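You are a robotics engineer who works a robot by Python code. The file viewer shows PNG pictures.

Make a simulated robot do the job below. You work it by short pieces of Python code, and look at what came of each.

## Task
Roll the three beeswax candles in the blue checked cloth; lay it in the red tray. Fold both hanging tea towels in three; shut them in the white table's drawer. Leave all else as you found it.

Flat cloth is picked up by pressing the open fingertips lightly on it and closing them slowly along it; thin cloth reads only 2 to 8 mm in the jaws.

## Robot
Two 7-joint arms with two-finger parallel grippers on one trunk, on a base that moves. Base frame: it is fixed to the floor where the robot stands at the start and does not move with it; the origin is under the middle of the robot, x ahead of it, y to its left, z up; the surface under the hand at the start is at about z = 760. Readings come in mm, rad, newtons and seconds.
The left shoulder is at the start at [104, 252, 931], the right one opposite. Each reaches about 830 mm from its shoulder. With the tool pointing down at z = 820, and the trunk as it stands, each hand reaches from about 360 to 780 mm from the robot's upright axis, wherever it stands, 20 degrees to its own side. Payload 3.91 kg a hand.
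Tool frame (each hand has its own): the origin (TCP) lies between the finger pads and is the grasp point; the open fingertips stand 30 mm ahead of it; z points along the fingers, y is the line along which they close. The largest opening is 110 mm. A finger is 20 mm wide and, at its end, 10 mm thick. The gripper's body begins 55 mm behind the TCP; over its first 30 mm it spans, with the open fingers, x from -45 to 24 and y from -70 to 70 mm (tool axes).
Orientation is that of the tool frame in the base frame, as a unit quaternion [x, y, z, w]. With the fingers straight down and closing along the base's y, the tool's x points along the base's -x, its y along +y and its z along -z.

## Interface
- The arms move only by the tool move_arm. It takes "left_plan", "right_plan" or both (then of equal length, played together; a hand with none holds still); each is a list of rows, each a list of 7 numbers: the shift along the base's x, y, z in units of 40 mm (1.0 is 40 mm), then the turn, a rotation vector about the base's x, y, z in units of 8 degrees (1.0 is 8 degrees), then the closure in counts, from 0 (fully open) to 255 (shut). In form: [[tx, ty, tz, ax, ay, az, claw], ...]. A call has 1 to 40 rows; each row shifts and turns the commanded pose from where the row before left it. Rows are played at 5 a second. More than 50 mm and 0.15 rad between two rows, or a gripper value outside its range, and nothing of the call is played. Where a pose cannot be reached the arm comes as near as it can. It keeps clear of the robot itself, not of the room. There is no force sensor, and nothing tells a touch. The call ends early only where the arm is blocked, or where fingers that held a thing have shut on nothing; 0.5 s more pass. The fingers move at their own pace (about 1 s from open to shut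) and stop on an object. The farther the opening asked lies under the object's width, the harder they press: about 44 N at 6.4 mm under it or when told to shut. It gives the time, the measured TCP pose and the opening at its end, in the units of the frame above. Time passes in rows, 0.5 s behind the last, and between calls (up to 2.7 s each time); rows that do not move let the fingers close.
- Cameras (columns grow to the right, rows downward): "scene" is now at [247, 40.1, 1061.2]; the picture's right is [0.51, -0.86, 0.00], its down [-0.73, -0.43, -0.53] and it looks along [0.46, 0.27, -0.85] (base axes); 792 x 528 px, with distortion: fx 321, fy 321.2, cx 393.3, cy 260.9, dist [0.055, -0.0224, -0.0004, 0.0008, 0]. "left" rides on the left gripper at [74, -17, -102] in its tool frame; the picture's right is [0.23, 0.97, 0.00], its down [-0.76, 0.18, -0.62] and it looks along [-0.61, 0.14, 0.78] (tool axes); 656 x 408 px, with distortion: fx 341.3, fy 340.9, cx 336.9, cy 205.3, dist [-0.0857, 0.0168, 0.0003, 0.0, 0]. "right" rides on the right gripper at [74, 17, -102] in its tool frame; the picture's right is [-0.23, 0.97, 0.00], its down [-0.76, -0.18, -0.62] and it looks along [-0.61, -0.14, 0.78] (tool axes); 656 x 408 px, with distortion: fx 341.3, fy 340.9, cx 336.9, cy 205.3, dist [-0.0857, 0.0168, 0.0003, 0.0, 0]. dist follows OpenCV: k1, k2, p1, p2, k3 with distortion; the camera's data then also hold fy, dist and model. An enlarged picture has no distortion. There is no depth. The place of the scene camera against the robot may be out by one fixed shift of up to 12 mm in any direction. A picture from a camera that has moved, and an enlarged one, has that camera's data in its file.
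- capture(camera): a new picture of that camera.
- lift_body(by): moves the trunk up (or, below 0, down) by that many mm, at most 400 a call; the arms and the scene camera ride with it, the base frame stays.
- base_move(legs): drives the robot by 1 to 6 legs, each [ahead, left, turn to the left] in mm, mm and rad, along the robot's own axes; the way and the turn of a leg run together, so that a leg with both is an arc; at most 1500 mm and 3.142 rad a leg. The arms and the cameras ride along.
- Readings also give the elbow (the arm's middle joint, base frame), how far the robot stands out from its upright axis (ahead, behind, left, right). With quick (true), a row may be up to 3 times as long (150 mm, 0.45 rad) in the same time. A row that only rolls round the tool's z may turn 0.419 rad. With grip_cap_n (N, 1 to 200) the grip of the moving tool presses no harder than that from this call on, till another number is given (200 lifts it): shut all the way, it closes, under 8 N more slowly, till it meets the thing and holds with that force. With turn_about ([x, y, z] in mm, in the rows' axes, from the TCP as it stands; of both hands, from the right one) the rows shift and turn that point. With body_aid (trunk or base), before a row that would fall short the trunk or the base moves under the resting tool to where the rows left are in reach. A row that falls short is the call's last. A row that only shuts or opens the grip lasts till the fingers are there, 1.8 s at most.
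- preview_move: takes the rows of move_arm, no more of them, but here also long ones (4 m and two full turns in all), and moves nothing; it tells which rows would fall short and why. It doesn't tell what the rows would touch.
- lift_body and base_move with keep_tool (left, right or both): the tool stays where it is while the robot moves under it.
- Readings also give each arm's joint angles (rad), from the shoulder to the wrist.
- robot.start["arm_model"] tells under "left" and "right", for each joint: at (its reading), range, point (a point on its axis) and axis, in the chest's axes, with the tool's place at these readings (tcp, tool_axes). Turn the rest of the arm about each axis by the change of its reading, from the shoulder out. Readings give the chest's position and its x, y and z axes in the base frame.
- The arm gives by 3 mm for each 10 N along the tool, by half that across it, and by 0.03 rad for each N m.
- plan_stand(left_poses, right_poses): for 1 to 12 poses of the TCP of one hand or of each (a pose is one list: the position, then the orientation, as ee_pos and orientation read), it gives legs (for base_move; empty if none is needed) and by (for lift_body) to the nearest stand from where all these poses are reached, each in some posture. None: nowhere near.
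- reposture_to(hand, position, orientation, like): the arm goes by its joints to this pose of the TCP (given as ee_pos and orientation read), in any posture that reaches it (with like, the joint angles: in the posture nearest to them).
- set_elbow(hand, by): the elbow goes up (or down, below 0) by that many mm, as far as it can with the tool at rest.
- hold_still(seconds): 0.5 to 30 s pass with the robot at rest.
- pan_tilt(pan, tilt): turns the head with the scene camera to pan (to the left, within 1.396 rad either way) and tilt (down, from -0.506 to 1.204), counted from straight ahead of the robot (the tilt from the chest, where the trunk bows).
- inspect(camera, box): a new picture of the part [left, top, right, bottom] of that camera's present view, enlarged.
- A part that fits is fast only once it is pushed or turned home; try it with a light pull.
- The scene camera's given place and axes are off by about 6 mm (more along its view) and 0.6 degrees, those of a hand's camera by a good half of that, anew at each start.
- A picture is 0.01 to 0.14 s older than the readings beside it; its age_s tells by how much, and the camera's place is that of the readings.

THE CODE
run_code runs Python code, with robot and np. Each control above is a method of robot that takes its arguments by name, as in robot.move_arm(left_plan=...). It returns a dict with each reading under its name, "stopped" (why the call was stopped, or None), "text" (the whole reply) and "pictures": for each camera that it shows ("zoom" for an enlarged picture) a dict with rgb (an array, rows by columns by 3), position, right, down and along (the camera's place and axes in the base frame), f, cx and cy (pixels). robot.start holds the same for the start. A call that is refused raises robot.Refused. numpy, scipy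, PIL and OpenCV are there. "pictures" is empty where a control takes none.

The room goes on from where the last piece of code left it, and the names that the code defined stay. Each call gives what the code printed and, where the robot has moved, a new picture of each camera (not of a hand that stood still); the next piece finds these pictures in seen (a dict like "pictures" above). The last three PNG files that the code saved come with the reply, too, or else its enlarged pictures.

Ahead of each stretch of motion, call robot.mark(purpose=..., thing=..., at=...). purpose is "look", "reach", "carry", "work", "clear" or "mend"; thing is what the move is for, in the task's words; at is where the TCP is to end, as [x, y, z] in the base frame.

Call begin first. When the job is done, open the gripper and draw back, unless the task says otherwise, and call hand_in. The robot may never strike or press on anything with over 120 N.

Request:
begin()

```text
The code runs in /workdir/runs/start0.
time_s: 0.0
left_ee_pos: [449.5, 374.4, 803.0]
left_orientation: [-0.001, 1.0, -0.001, -0.004]
left_grip_width: 110.2
left_joint angles: [2.398, 1.319, -1.527, 2.089, 1.696, -1.712, 0.782]
left_elbow: [213.9, 567.0, 947.9]
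right_ee_pos: [501.7, -3.1, 900.1]
right_orientation: [0.004, 1.0, -0.002, 0.003]
right_grip_width: 110.2
right_joint angles: [2.592, 0.22, -1.51, 1.573, -1.25, 1.702, -1.749]
right_elbow: [415.9, -295.2, 1041.0]
trunk travel left (down, up): [-191.0, 323.0]
robot x, y, heading: [-1.3, 0.1, 0.002]
stands out: [540.0, 320.0, 640.0, 350.0]
chest position: [88.1, -0.0, 944.1]
chest axes: [[0.7719, 0.0, -0.6358], [0.0, 1.0, 0.0], [0.6358, 0.0, 0.7719]]
head pan, tilt: [0.538, 1.011]
at 0 s; pictures: scene, right, left
```

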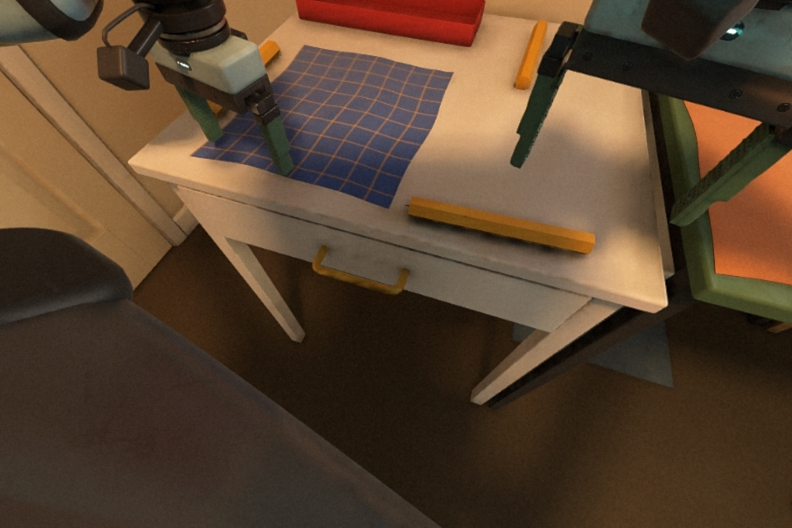

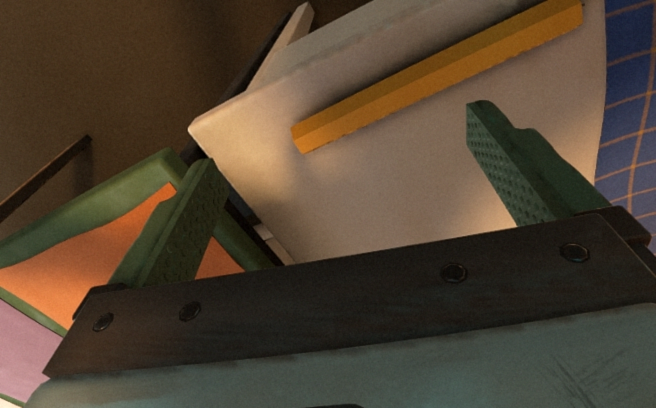

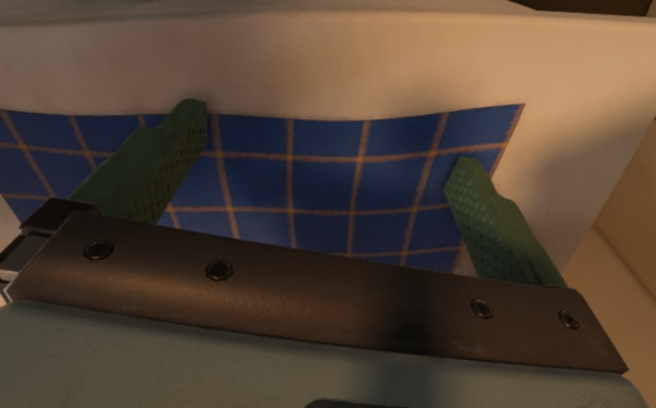

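```python
import pprint, os
s=robot.start
print({k:v for k,v in s.items() if k not in('pictures','text')})
for k,p in s['pictures'].items():
    print(k,{a:b for a,b in p.items() if a!='rgb'})
print([m for m in dir(robot) if not m.startswith('_')])
print(os.listdir('.'))
r=robot.inspect(camera='scene',box=[100,0,500,266])
print({a:b for a,b in r['pictures']['zoom'].items() if a!='rgb'}, r['pictures']['zoom']['rgb'].shape)
r=robot.inspect(camera='scene',box=[392,0,792,266])
```

```text
{'stopped': None, 'time_s': 0.0, 'left_ee_pos': [449.5, 374.4, 803.0], 'left_orientation': [-0.001, 1.0, -0.001, -0.004], 'left_grip_width': 110.2, 'left_joint angles': [2.398, 1.319, -1.527, 2.089, 1.696, -1.712, 0.782], 'left_elbow': [213.9, 567.0, 947.9], 'right_ee_pos': [501.7, -3.1, 900.1], 'right_orientation': [0.004, 1.0, -0.002, 0.003], 'right_grip_width': 110.2, 'right_joint angles': [2.592, 0.22, -1.51, 1.573, -1.25, 1.702, -1.749], 'right_elbow': [415.9, -295.2, 1041.0], 'trunk travel left (down, up)': [-191.0, 323.0], 'robot x, y, heading': [-1.3, 0.1, 0.002], 'stands out': [540.0, 320.0, 640.0, 350.0], 'chest position': [88.1, -0.0, 944.1], 'chest axes': [[0.7719, 0.0, -0.6358], [0.0, 1.0, 0.0], [0.6358, 0.0, 0.7719]], 'head pan, tilt': [0.538, 1.011], 'arm_model': {'left': {'at': [2.39756, 1.32017, -1.52751, 2.09003, 1.69611, -1.71199, 0.78138], 'range': [[-1.15192, 2.96706], [-0.40143, 2.56563], [-2.56563, 2.56563], [0.03491, 2.51327], [-2.86234, 2.86234], [-2.00713, 2.00713], [-3.00197, 3.00197]], 'point': [[20.0, 182.0, 0.0], [20.0, 252.0, 0.0], [36.8, 348.7, 18.2], [94.6, 567.0, 83.0], [153.3, 520.1, 153.1], [249.0, 374.8, 268.7], [283.6, 374.7, 225.9]], 'axis': [[0.0, -1.0, 0.0], [-0.7357, 0.0, 0.6773], [-0.168, -0.9687, -0.1825], [0.7634, -0.0107, -0.6458], [-0.4581, 0.6958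, -0.5531], [-0.5472, -0.7112, -0.4414], [-0.629, 0.0016, 0.7774]], 'slides': [False, False, False, False, False, False, False], 'tcp': [368.5, 374.5, 121.0], 'tool_axes': [[-0.7774, -0.0016, -0.629], [-0.0003, 1.0, -0.0022], [0.629, -0.0016, -0.7774]]}, 'right': {'at': [2.59146, 0.21974, -1.50901, 1.57184, -1.24948, 1.70205, -1.74969], 'range': [[-1.15192, 2.96706], [-0.40143, 2.56563], [-2.56563, 2.56563], [0.03491, 2.51327], [-2.86234, 2.86234], [-2.00713, 2.00713], [-3.00197, 3.00197]], 'point': [[20.0, -182.0, 0.0], [20.0, -252.0, 0.0], [70.9, -273.8, 83.1], [191.7, -295.3, 283.4], [212.9, -206.0, 329.7], [225.6, -2.5, 375.0], [260.7, -2.7, 332.7]], 'axis': [[0.0, -1.0, 0.0], [0.8524, 0.0, -0.5228], [0.5103, -0.218, 0.8319], [-0.8578, -0.0602, 0.5104], [0.0606, 0.9743, 0.2168], [-0.7551, 0.1868, -0.6284], [0.6393, -0.0031, -0.769]], 'slides': [False, False, False, False, False, False, False], 'tcp': [347.0, -3.1, 228.9], 'tool_axes': [[-0.7689, 0.009, -0.6393], [0.0089, 1.0, 0.0034], [0.6393, -0.0031, -0.769]]}}}
scene {'position': array([ 247. ,   40.1, 1061.2]), 'right': array([ 0.5116, -0.8592,  0.    ]), 'down': array([-0.728 , -0.4335, -0.5311]), 'along': array([ 0.4563,  0.2717, -0.8473]), 'f': 321.0, 'cx': 393.3, 'cy': 260.9, 'fy': 321.2, 'dist': array([ 0.055 , -0.0224, -0.0004,  0.0008,  0.    ]), 'model': 'radial', 'age_s': 0.089}
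right {'position': array([ 428.3,   15.3, 1001.7]), 'right': array([ 2.368e-01,  9.715e-01, -8.000e-04]), 'down': array([ 0.7578, -0.1842,  0.6259]), 'along': array([ 0.6079, -0.1488, -0.7798]), 'f': 341.3, 'cx': 336.9, 'cy': 205.3, 'fy': 340.9, 'dist': array([-0.0857,  0.0168,  0.0003,  0.    ,  0.    ]), 'model': 'radial', 'age_s': 0.087}
left {'position': array([376.3, 356.8, 905. ]), 'right': array([-0.2279,  0.9737,  0.0022]), 'down': array([0.7677, 0.1784, 0.6155]), 'along': array([ 0.5989,  0.142 , -0.7881]), 'f': 341.3, 'cx': 336.9, 'cy': 205.3, 'fy': 340.9, 'dist': array([-0.0857,  0.0168,  0.0003,  0.    ,  0.    ]), 'model': 'radial', 'age_s': 0.106}
['Refused', 'start']
['now.json', '.link', '.new', '.mark', '.shown', 'printed.txt', 'pics']
{'position': array([ 247. ,   40.1, 1061.2]), 'right': array([ 0.5116, -0.8592,  0.    ]), 'down': array([-0.728 , -0.4335, -0.5311]), 'along': array([ 0.4563,  0.2717, -0.8473]), 'f': 649.3, 'cx': 577.4, 'cy': 513.1, 'age_s': 0.089} (524, 792, 3)
at 0 s; pictures: 002_zoom.png, 003_zoom.png
```

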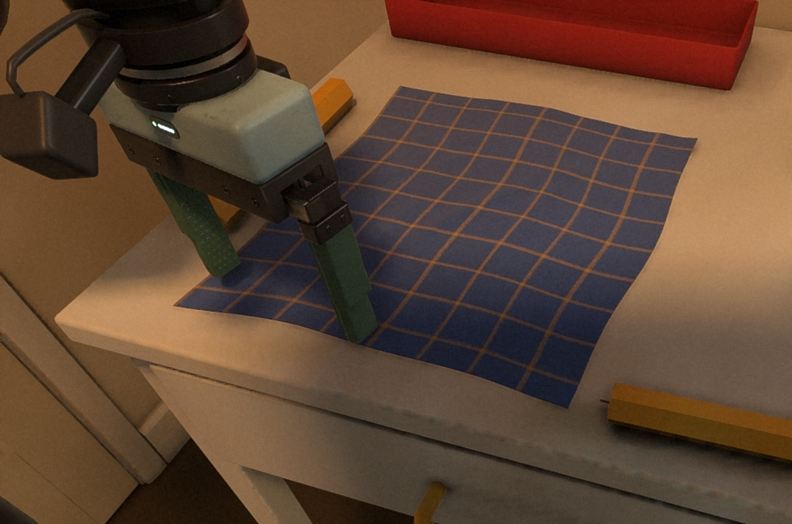

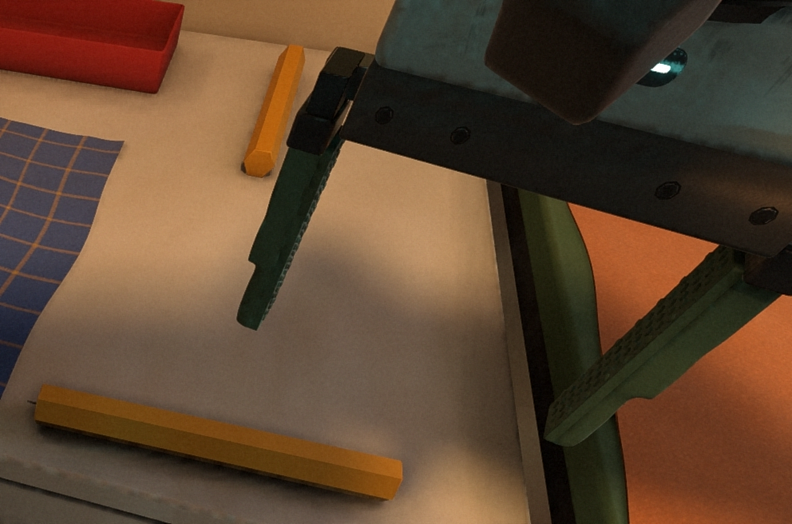

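```python
import numpy as np, cv2
from PIL import Image
from scipy.spatial.transform import Rotation as R
P={}
P['s0']=robot.start['pictures']['scene']; P['r0']=robot.start['pictures']['right']; P['l0']=robot.start['pictures']['left']
def save(p,name,scale=1,gain=1.0):
    im=p['rgb'] if isinstance(p,dict) else p
    if gain!=1.0:
        im=(255*(im/255.)**(1/gain)).astype(np.uint8)
    if scale!=1: im=cv2.resize(im,None,fx=scale,fy=scale,interpolation=cv2.INTER_CUBIC)
    Image.fromarray(im).save(name+'.png')
def cap(c='scene'):
    return robot.capture(camera=c)['pictures'][c]
robot.mark(purpose='look',thing='tea towels and table',at=[501.7,-3.1,900.1])
r=robot.pan_tilt(pan=0.35,tilt=0.45)
print(r['text'])
P['s1']=cap(); save(P['s1'],'a',1.5,1.4)
r=robot.pan_tilt(pan=-0.7,tilt=0.5)
P['s2']=cap(); save(P['s2'],'b',1.5,1.4)
```

```text
time_s: 1.4
left_ee_pos: [449.5, 374.4, 803.0]
left_orientation: [-0.001, 1.0, -0.001, -0.004]
left_grip_width: 110.2
left_joint angles: [2.398, 1.319, -1.527, 2.089, 1.696, -1.712, 0.782]
left_elbow: [213.9, 567.0, 947.9]
right_ee_pos: [501.7, -3.1, 900.1]
right_orientation: [0.004, 1.0, -0.002, 0.003]
right_grip_width: 110.2
right_joint angles: [2.592, 0.22, -1.51, 1.573, -1.25, 1.702, -1.749]
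right_elbow: [415.9, -295.2, 1041.0]
trunk travel left (down, up): [-191.0, 323.0]
robot x, y, heading: [-1.3, 0.1, 0.002]
stands out: [540.0, 320.0, 640.0, 350.0]
chest position: [88.1, -0.0, 944.0]
chest axes: [[0.7719, 0.0, -0.6358], [0.0, 1.0, 0.0], [0.6358, 0.0, 0.7719]]
head pan, tilt: [0.351, 0.449]
at 3 s; pictures: scene, a.png, b.png
```

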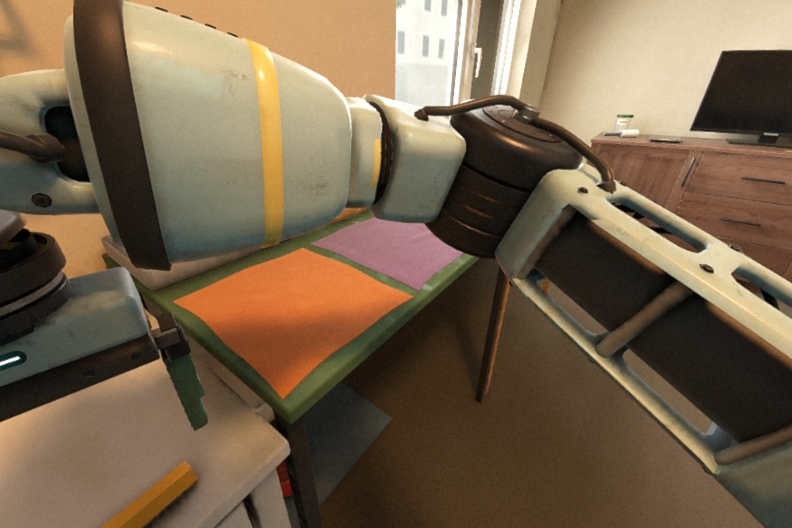

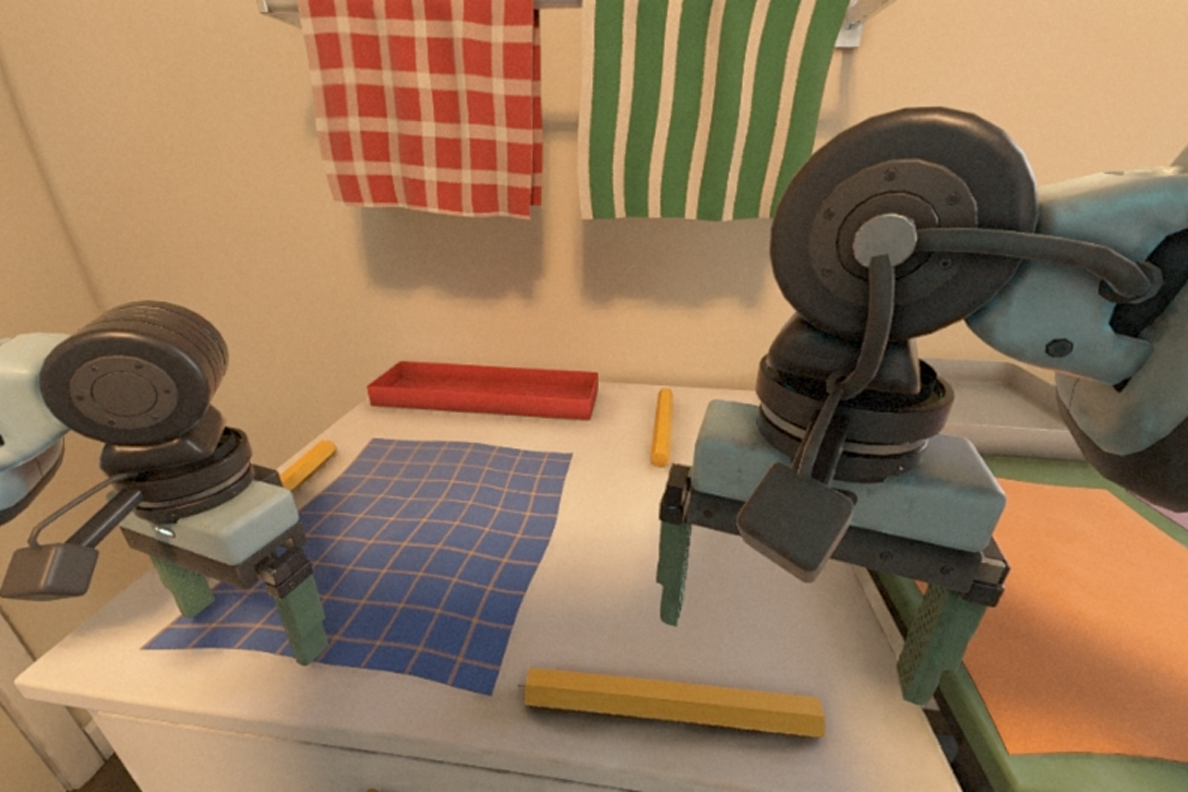

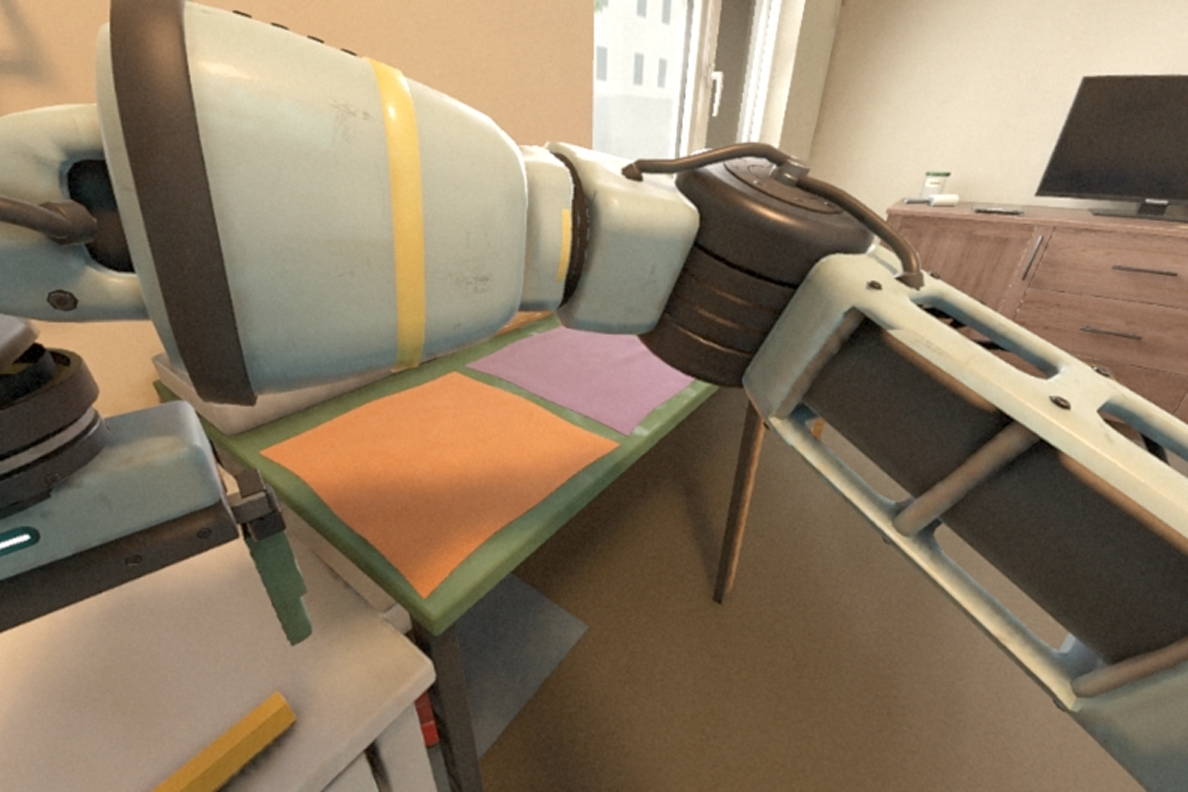

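```python
r=robot.pan_tilt(pan=0.3,tilt=0.12)
P['s3']=cap(); save(P['s3'],'a',1.5,1.4)
r=robot.inspect(camera='scene',box=[150,0,650,333]); P['z3']=r['pictures']['zoom']; save(P['z3'],'b',1.5,1.2)
for k in ['s1','s2','s3']: print(k,{a:b for a,b in P[k].items() if a!='rgb'})
```

```text
s1 {'position': array([ 281.1,   37.1, 1115. ]), 'right': array([ 0.3432, -0.9393,  0.    ]), 'down': array([-0.4081, -0.1491, -0.9007]), 'along': array([ 0.846 ,  0.3091, -0.4344]), 'f': 321.0, 'cx': 393.3, 'cy': 260.9, 'fy': 321.2, 'dist': array([ 0.055 , -0.0224, -0.0004,  0.0008,  0.    ]), 'model': 'radial', 'age_s': 0.09}
s2 {'position': array([ 261.3,  -68.6, 1109.5]), 'right': array([-0.643 , -0.7659,  0.    ]), 'down': array([-0.3673,  0.3083, -0.8775]), 'along': array([ 0.6721, -0.5642, -0.4795]), 'f': 321.0, 'cx': 393.3, 'cy': 260.9, 'fy': 321.2, 'dist': array([ 0.055 , -0.0224, -0.0004,  0.0008,  0.    ]), 'model': 'radial', 'age_s': 0.12}
s3 {'position': array([ 284.8,   32.4, 1151.1]), 'right': array([ 0.2942, -0.9557,  0.    ]), 'down': array([-0.1151, -0.0354, -0.9927]), 'along': array([ 0.9488,  0.2921, -0.1204]), 'f': 321.0, 'cx': 393.3, 'cy': 260.9, 'fy': 321.2, 'dist': array([ 0.055 , -0.0224, -0.0004,  0.0008,  0.    ]), 'model': 'radial', 'age_s': 0.12}
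at 5 s; pictures: scene, a.png, b.png
```

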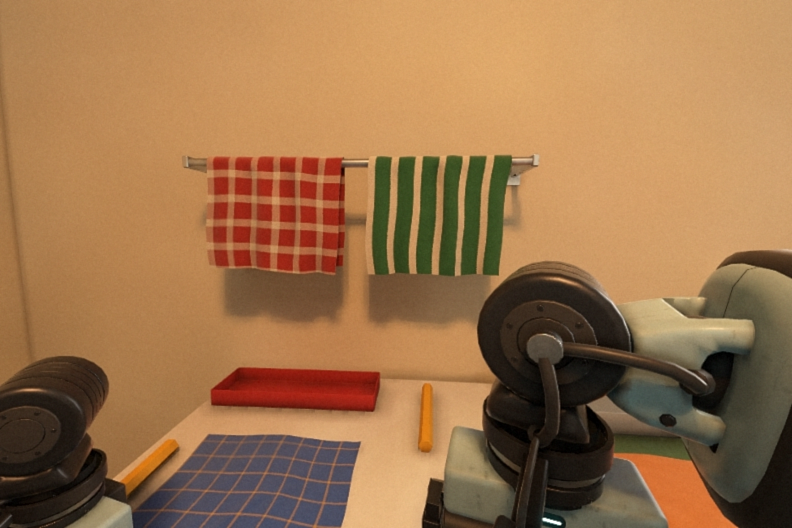

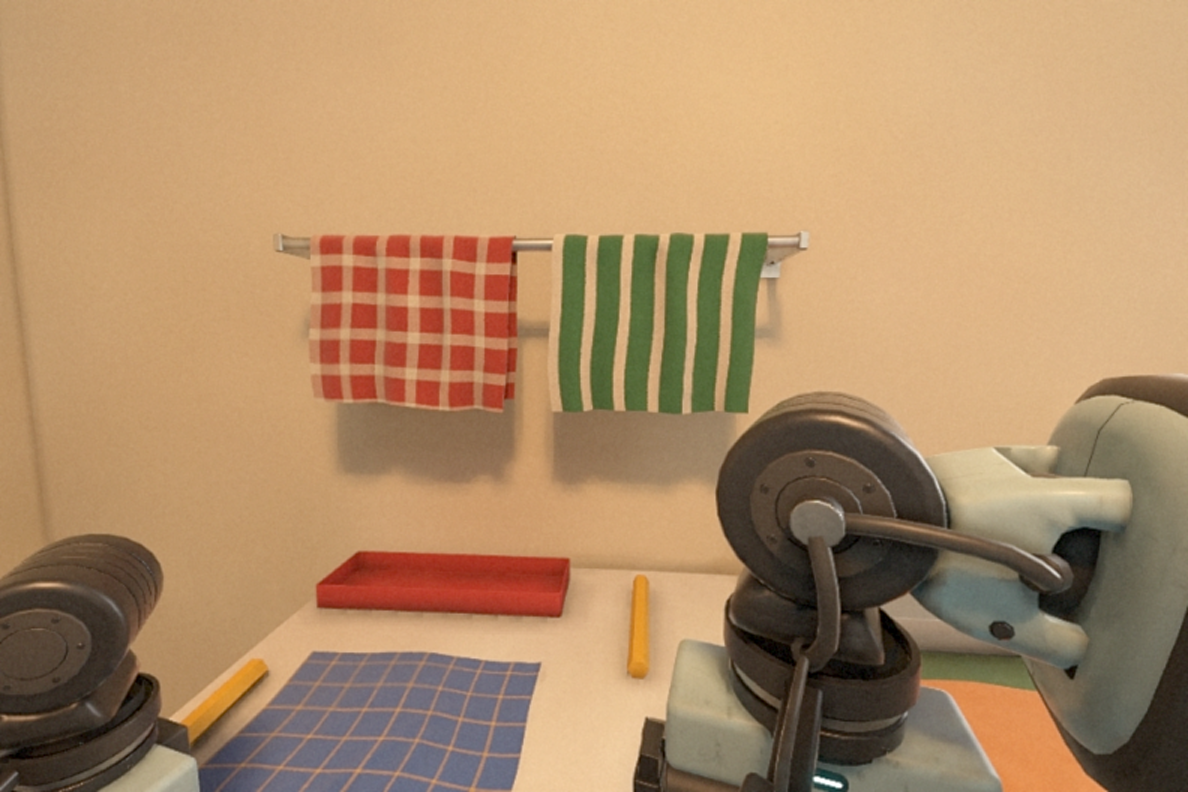

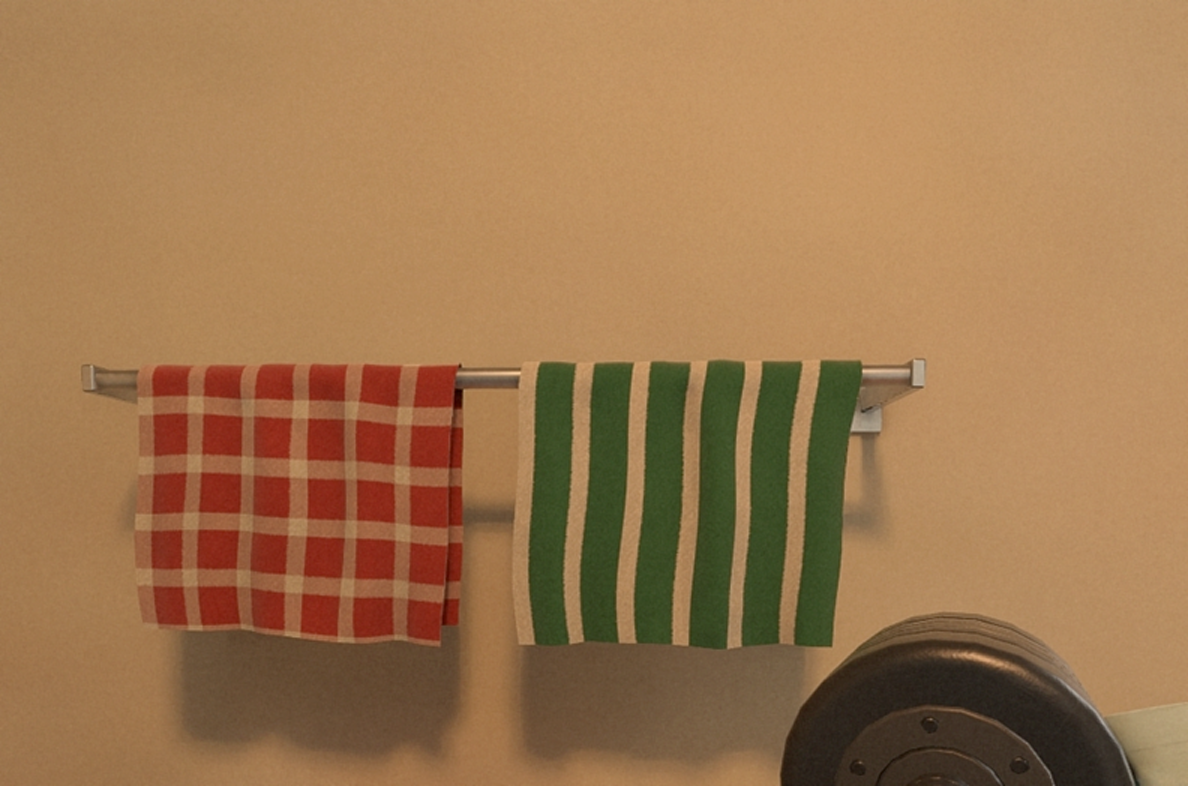

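```python
def Kd(p):
    K=np.array([[p['f'],0,p['cx']],[0,p.get('fy',p['f']),p['cy']],[0,0,1.]])
    d=np.array(p.get('dist',np.zeros(5)),float) if p.get('dist') is not None else np.zeros(5)
    return K,d
def Rc(p):
    M=np.array([p['right'],p['down'],p['along']],float)
    u,_,vt=np.linalg.svd(M); return u@vt
def ray(p,u,v):
    K,d=Kd(p)
    n=cv2.undistortPointsIter(np.array([[[u,v]]],float),K,d,None,None,(3,50,1e-9))[0,0]
    w=Rc(p).T@np.array([n[0],n[1],1.]); return w/np.linalg.norm(w)
def hit(p,u,v,z=760,ax=2):
    w=ray(p,u,v); o=np.array(p['position'],float); t=(z-o[ax])/w[ax]; return o+t*w
def proj(p,X):
    X=np.atleast_2d(np.array(X,float)); K,d=Kd(p)
    c=(X-np.array(p['position']))@Rc(p).T
    x=c[:,0]/c[:,2]; y=c[:,1]/c[:,2]; r2=x*x+y*y
    k=1+d[0]*r2+d[1]*r2**2+d[4]*r2**3
    xd=x*k+2*d[2]*x*y+d[3]*(r2+2*x*x); yd=y*k+d[2]*(r2+2*y*y)+2*d[3]*x*y
    out=np.stack([K[0,0]*xd+K[0,2],K[1,1]*yd+K[1,2]],1)
    out[(c[:,2]<=1)|(r2>3.0)]=-1000
    return out
def tri(obs):
    A=np.zeros((3,3));b=np.zeros(3)
    for p,u,v in obs:
        w=ray(p,u,v);M=np.eye(3)-np.outer(w,w);A+=M;b+=M@np.array(p['position'],float)
    X=np.linalg.solve(A,b)
    return X.round(1),[float(np.linalg.norm(proj(p,X)[0]-[u,v]).round(1)) for p,u,v in obs]
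def ortho(p,z=760,xr=(350,1000),yr=(-150,600),s=1.5,name='o',gain=1.4,grid=50):
    W=int((yr[1]-yr[0])*s);H=int((xr[1]-xr[0])*s)
    ys=yr[1]-(np.arange(W)+.5)/s; xs=xr[1]-(np.arange(H)+.5)/s
    X,Y=np.meshgrid(xs,ys,indexing='ij')
    uv=proj(p,np.stack([X.ravel(),Y.ravel(),np.full(X.size,z)],1)).reshape(H,W,2).astype(np.float32)
    im=cv2.remap(p['rgb'],uv[...,0],uv[...,1],cv2.INTER_CUBIC)
    im=(255*(im/255.)**(1/gain)).astype(np.uint8).copy()
    if grid:
        ov=im.copy()
        for x in range(int(np.ceil(xr[0]/grid)*grid),int(xr[1]),grid):
            r=int((xr[1]-x)*s); cv2.line(ov,(0,r),(W,r),(255,255,255),1)
        for y in range(int(np.ceil(yr[0]/grid)*grid),int(yr[1]),grid):
            c=int((yr[1]-y)*s); cv2.line(ov,(c,0),(c,H),(255,255,255),1)
        im=cv2.addWeighted(im,.72,ov,.28,0)
        for x in range(int(np.ceil(xr[0]/grid)*grid),int(xr[1]),grid):
            cv2.putText(im,str(x),(2,int((xr[1]-x)*s)-2),0,.42,(0,255,255),1)
        for y in range(int(np.ceil(yr[0]/grid)*grid),int(yr[1]),grid):
            cv2.putText(im,str(y),(int((yr[1]-y)*s)+2,12),0,.42,(0,255,255),1)
    Image.fromarray(im).save(name+'.png'); return im
ortho(P['s0'],name='a',xr=(330,1050));ortho(P['s1'],name='b',xr=(330,1050));
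ortho(P['l0'],name='c',xr=(330,700),yr=(100,600),s=2);
```

```text
at 5 s; pictures: a.png, b.png, c.png
```

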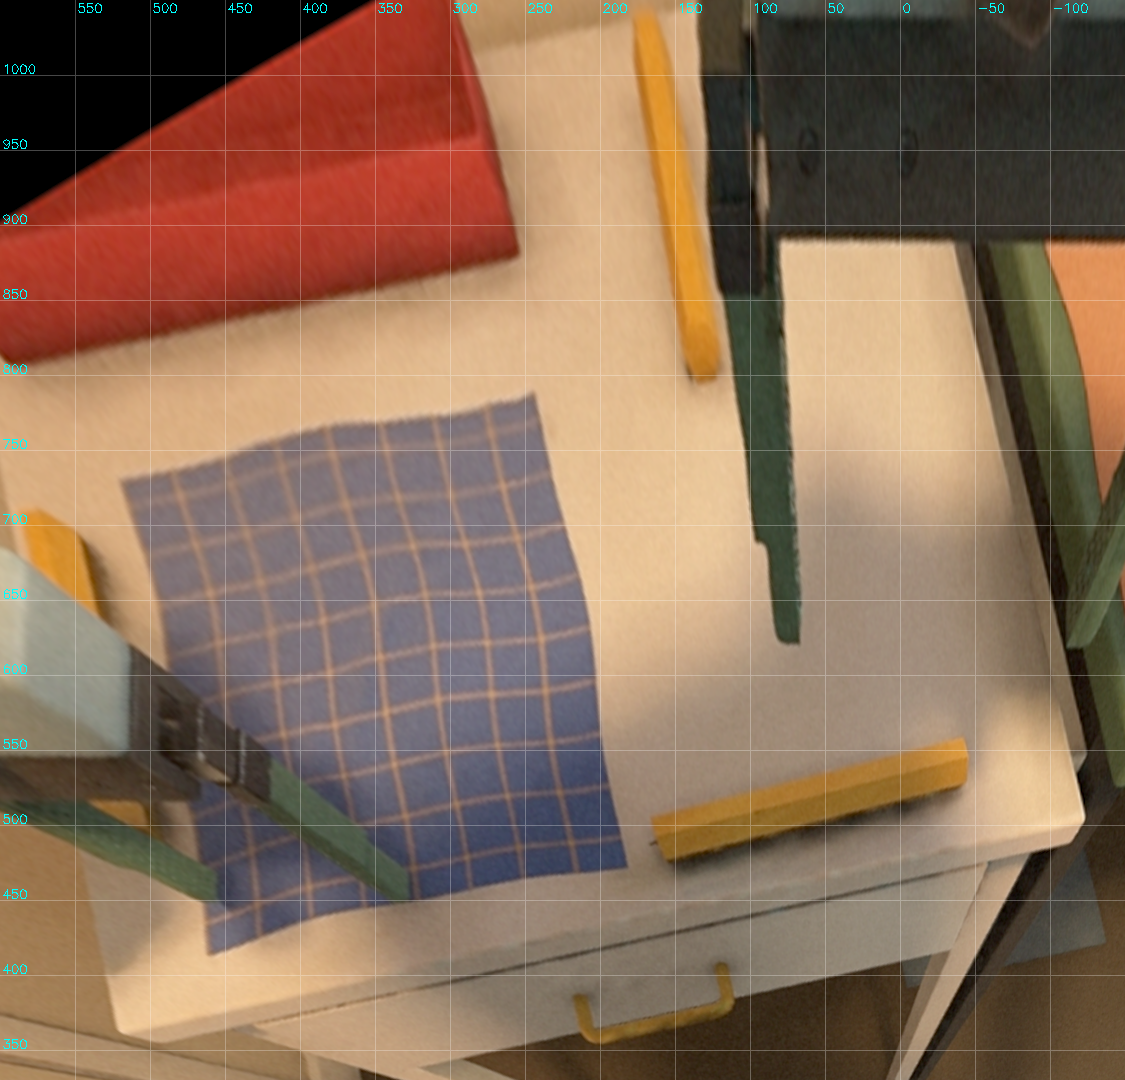

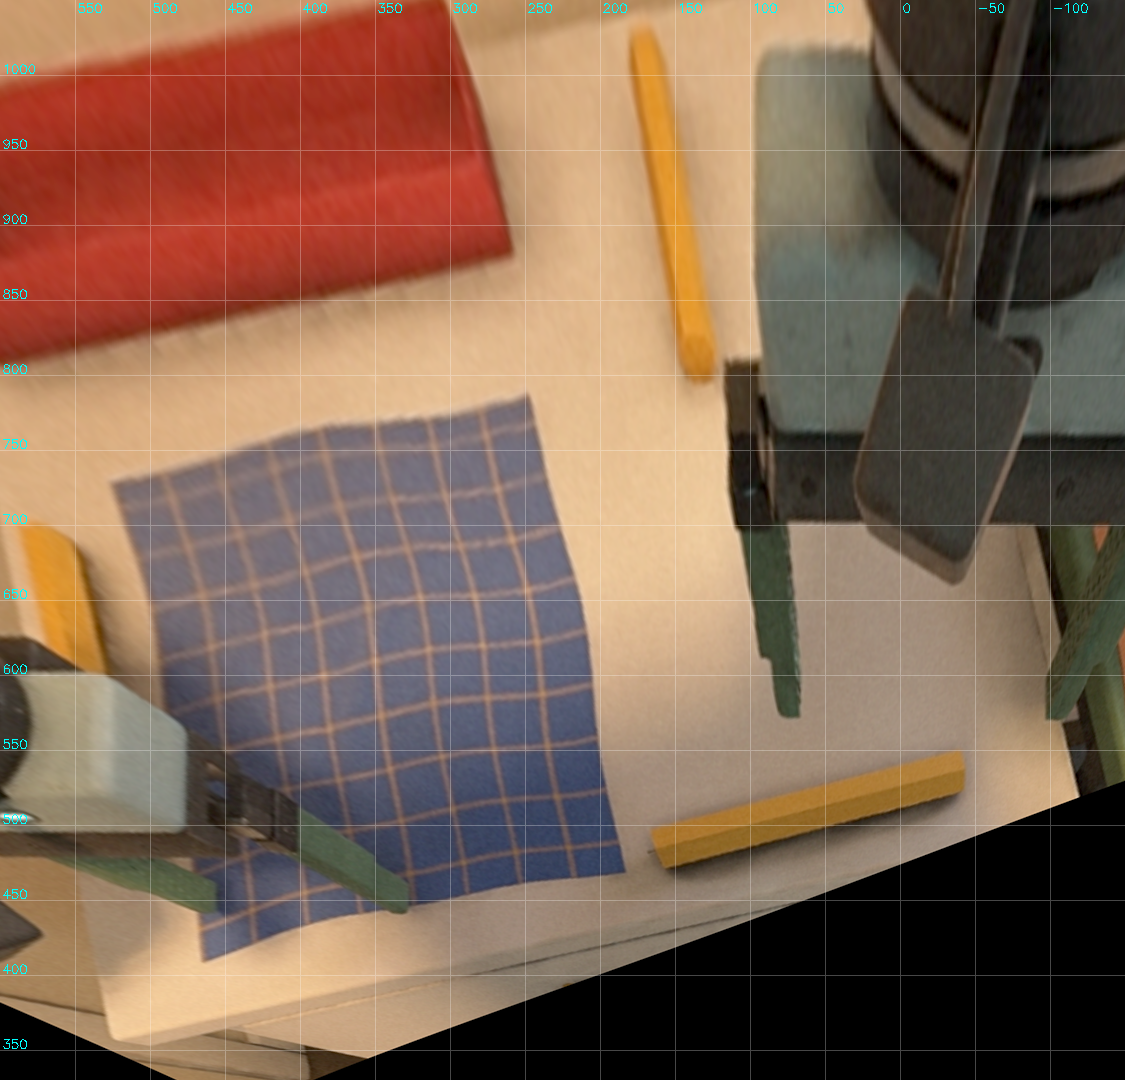

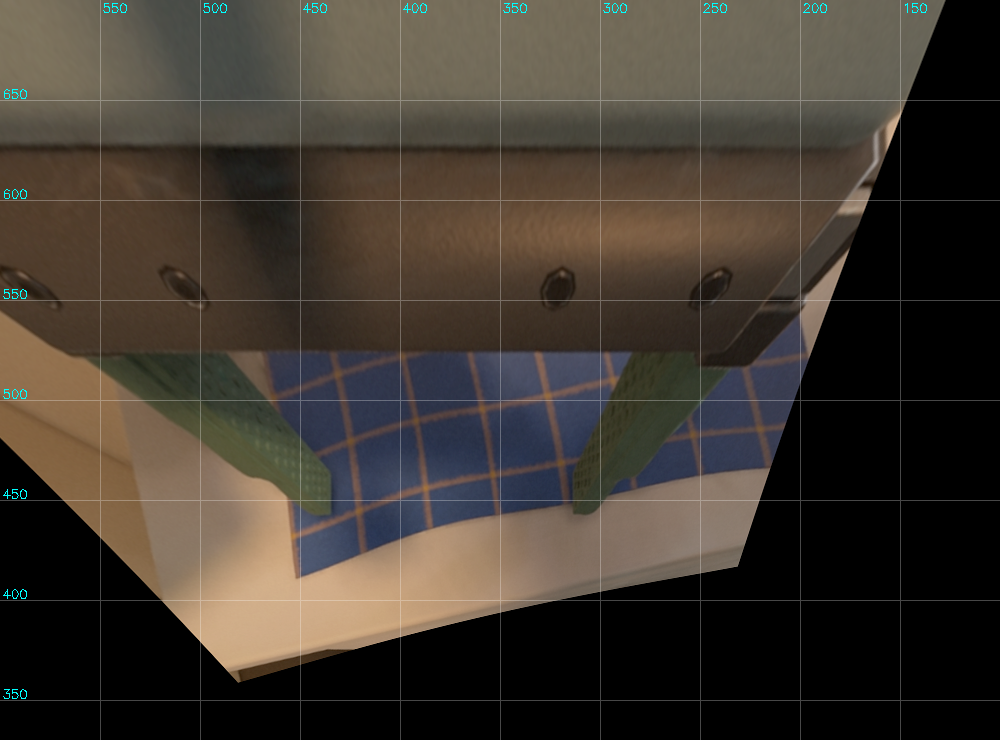

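```python
import time
def zoom(box,name,c='scene',gain=1.3,scale=1.3):
    p=robot.inspect(camera=c,box=[int(b) for b in box])['pictures']['zoom']; save(p,name,scale,gain); return p
P['z3a']=zoom([175,140,385,280],'a');P['z3b']=zoom([340,140,550,280],'b');P['z3c']=zoom([200,330,460,500],'c')
```

```text
at 5 s; pictures: a.png, b.png, c.png
```

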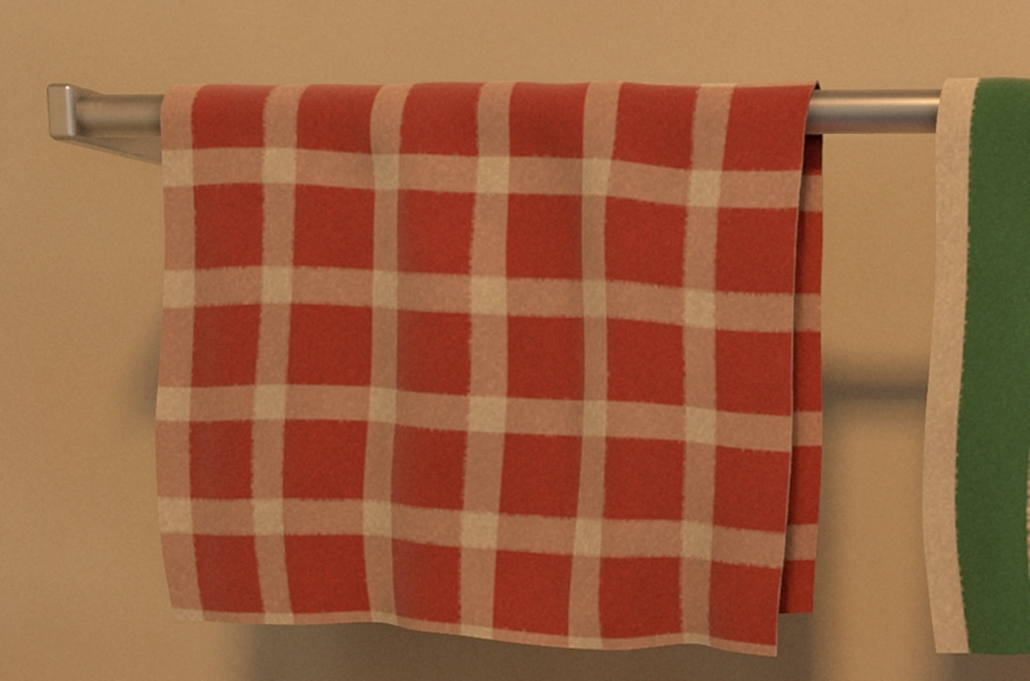

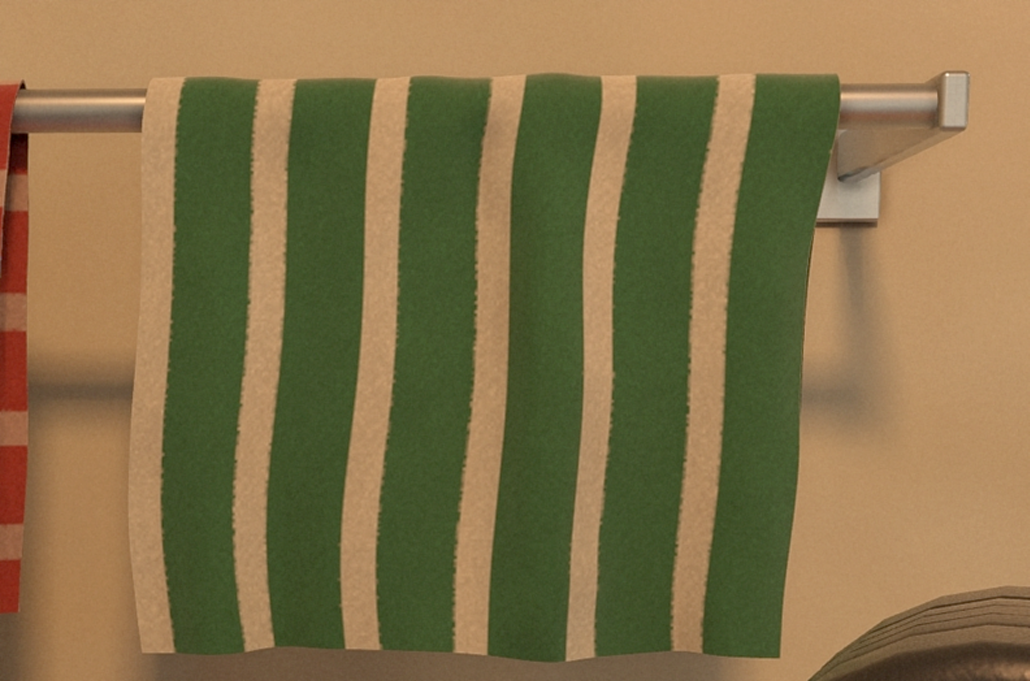

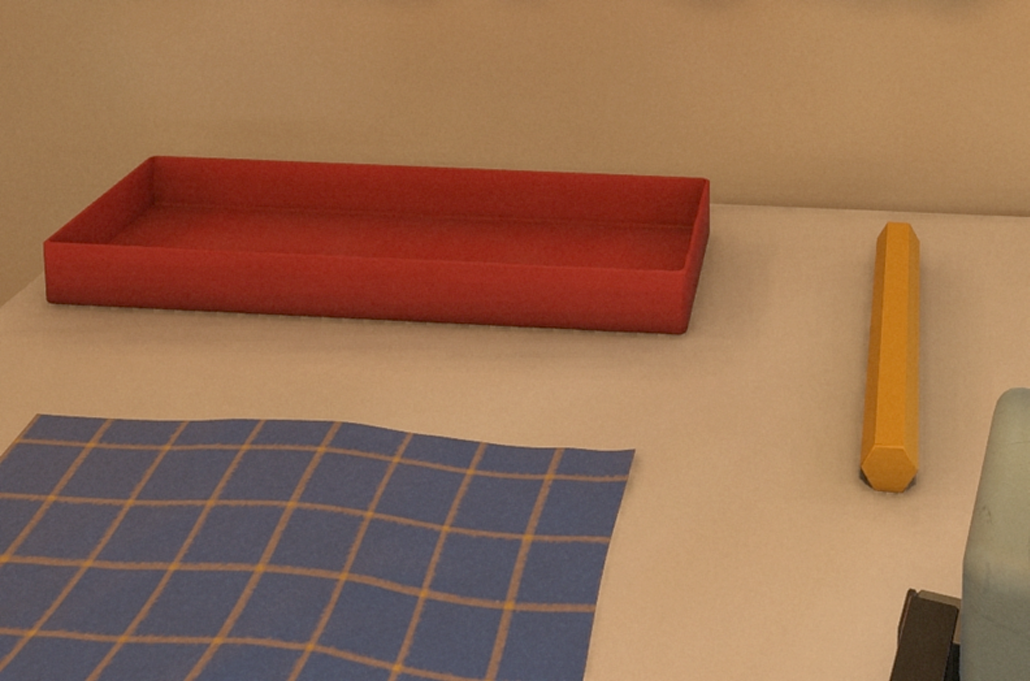

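```python
print('cloth corner',tri([(P['l0'],524,103),(P['s0'],191,155.5),(P['s1'],141/1.5,649/1.5)]))
print('cloth corner hit l',hit(P['l0'],524,103))
print('table corner',tri([(P['r0'],189,126),(P['s0'],667,304)]), hit(P['r0'],189,126))
ortho(P['r0'],name='a',xr=(400,700),yr=(-200,250),s=2.5,z=760)
pr=robot.inspect(camera='right',box=[256,0,656,250])['pictures']['zoom']; save(pr,'b',1.6,1.4)
TH=np.radians(12.5); A=np.array([np.cos(TH),np.sin(TH),0]); B=np.array([-np.sin(TH),np.cos(TH),0]); Z=np.array([0,0,1.])
def T(X): X=np.array(X,float); return np.array([X@A,X@B,X[2]]).round(1)
def W(a,b,z): return a*A+b*B+z*Z
z=P['z3c']
for n,(u,v) in dict(tray_nl=(47,302),tray_nr=(686,333),c2near=(888,491),cl=(37,414),cr=(635,450),back=(800,207),back2=(1020,216)).items(): print(n,T(hit(z,u/1.3,v/1.3)))
for n,(u,v) in dict(tray_nl=(44,241),tray_nr=(686,270),fl=(152,156),fr=(709,179)).items(): print(n,[T(hit(z,u/1.3,v/1.3,zz)) for zz in(795,800)])
for n,(u,v) in dict(fl=(129,161),fr=(667,304),h1=(317,270),h2=(401,290),legL=(297,342),legR=(478,404)).items(): print(n,T(hit(P['s0'],u,v)),T(hit(P['s0'],u,v,0)))
```

```text
cloth corner (array([405.6, 442.7, 774.1]), [4.7, 1.9, 4.0])
cloth corner hit l [410.59673941 451.4840073  760.        ]
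table corner (array([ 517.1, -131.3,  746.1]), [0.8, 0.8]) [ 512.4314034  -123.99439872  760.        ]
tray_nl [911.2 411.9 760. ]
tray_nr [910.3  60.8 760. ]
c2near [800.8 -42.5 760. ]
cl [820.5 356.9 760. ]
cr [818.1  71.1 760. ]
back [1051.     8.5  760. ]
back2 [1050.4 -127.7  760. ]
tray_nl [array([911.5, 411.4, 795. ]), array([902.7, 405.2, 800. ])]
tray_nr [array([910.2,  60.6, 795. ]), array([901.4,  59.3, 800. ])]
fl [array([1015.5,  410. ,  795. ]), array([1005.2,  403.8,  800. ])]
fr [array([1012.6,   61.1,  795. ]), array([1002.4,   59.8,  800. ])]
fl [467.5 428.1 760. ] [1016.7 1544.2    0. ]
fr [ 466.3 -229.4  760. ] [1012.5 -772.2    0. ]
h1 [392.1 119.9 760. ] [751.  458.4   0. ]
h2 [397.5  25.9 760. ] [770.1 127.5   0. ]
legL [314.1 103.3 760. ] [476.2 400.1   0. ]
legR [314.5 -69.4 760. ] [ 477.5 -208.2    0. ]
at 5 s; pictures: a.png, b.png
```

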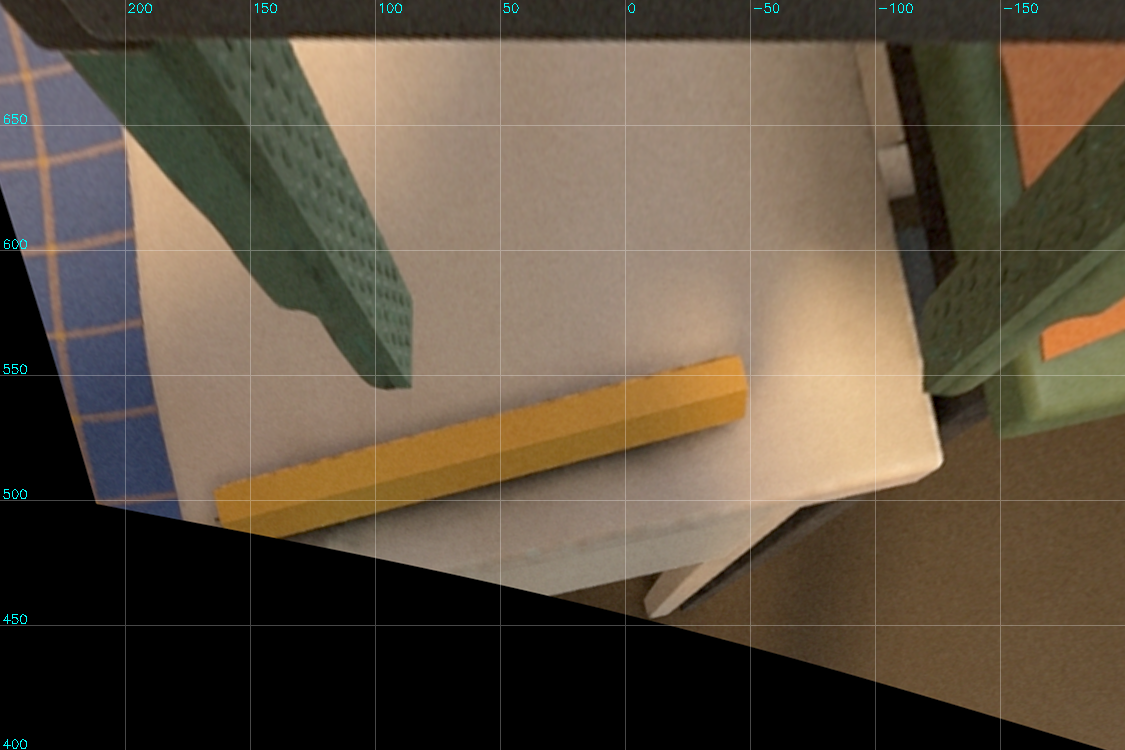

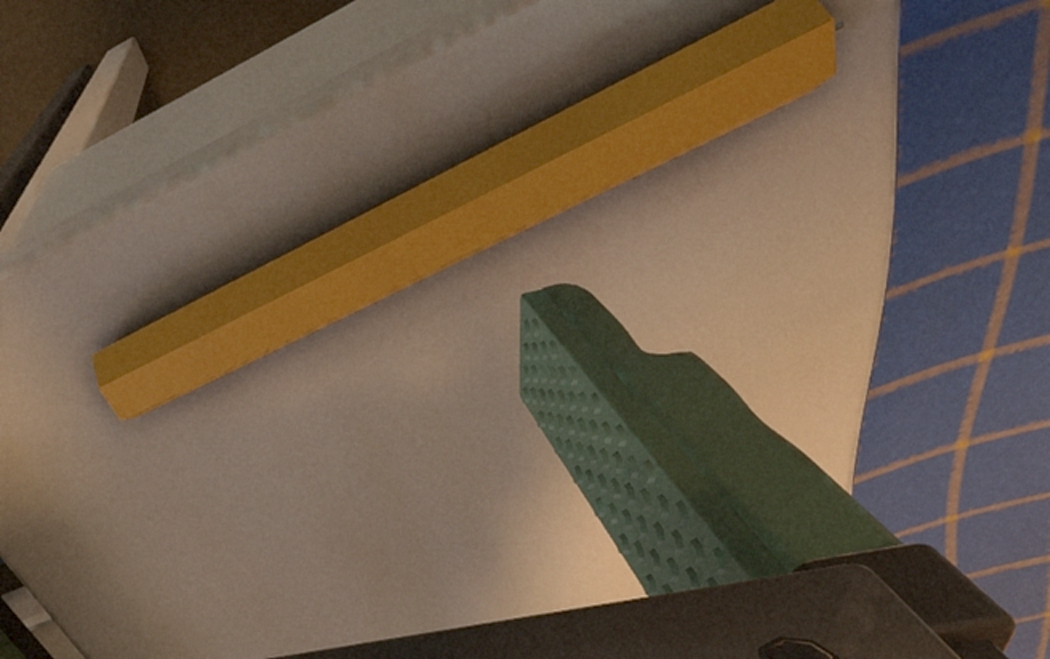

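```python
print(os.listdir('pics'))
im=Image.open('pics/002_zoom.png'); print(im.info)
z=P['z3b']
for aw in (1060,1075,1090):
    Aw=lambda p,u,v,a:(lambda w,o:o+w*(a-o@A)/(w@A))(ray(p,u,v),np.array(p['position']))
    pl=Aw(z,848/1.3,200/1.3,aw); w=ray(z,953/1.3,101/1.3); o=np.array(z['position']); 
    e=o+w*((pl@B)-o@B)/(w@B); print(aw,T(pl),T(e))
print(tri([(P['s3'],186,162),(P['s1'],263/1.5,3/1.5)]))
print(T(tri([(P['z3a'],777/1.3,656/1.3),(P['s1'],530/1.5,219/1.5)])[0]))
print(T(tri([(P['z3b'],141/1.3,653/1.3),(P['s1'],582/1.5,220/1.5)])[0]))
P['zl']=zoom([140,80,560,340],'a',c='left',scale=1.8)
P['zr']=zoom([140,80,560,340],'b',c='right',scale=1.8)
```

```text
['011_zoom.png', '001_scene.png', '001_right.png', '012_right.png', '013_zoom.json', '000_scene.png', '003_zoom.json', '010_scene.png', '000_left.json', '001_right.json', '000_left.png', '008_left.png', '015_zoom.json', '007_scene.png', '002_zoom.json', '000_scene.json', '011_zoom.json', '005_scene.png', '014_zoom.json', '008_left.json', '005_scene.json', '012_left.png', '000_right.png', '014_zoom.png', '016_zoom.json', '001_left.png', '016_zoom.png', '001_left.json', '007_scene.json', '008_scene.png', '010_scene.json', '012_scene.png', '013_zoom.png', '012_left.json', '008_scene.json', '003_zoom.png', '008_right.json', '002_zoom.png', '012_right.json', '015_zoom.png', '001_scene.json', '000_right.json', '008_right.png', '012_scene.json']
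{}
1060 [1060.  -241.7 1242.5] [ 922.9 -241.7 1262.9]
1075 [1075.  -245.8 1244.3] [ 935.2 -245.8 1265.1]
1090 [1090.  -249.9 1246.1] [ 947.6 -249.9 1267.3]
(array([ 826.6,  646.5, 1271.8]), [1.1, 1.4])
[ 912.6  136.4 1045. ]
[ 947.6   75.8 1041.1]
at 5 s; pictures: a.png, b.png
```

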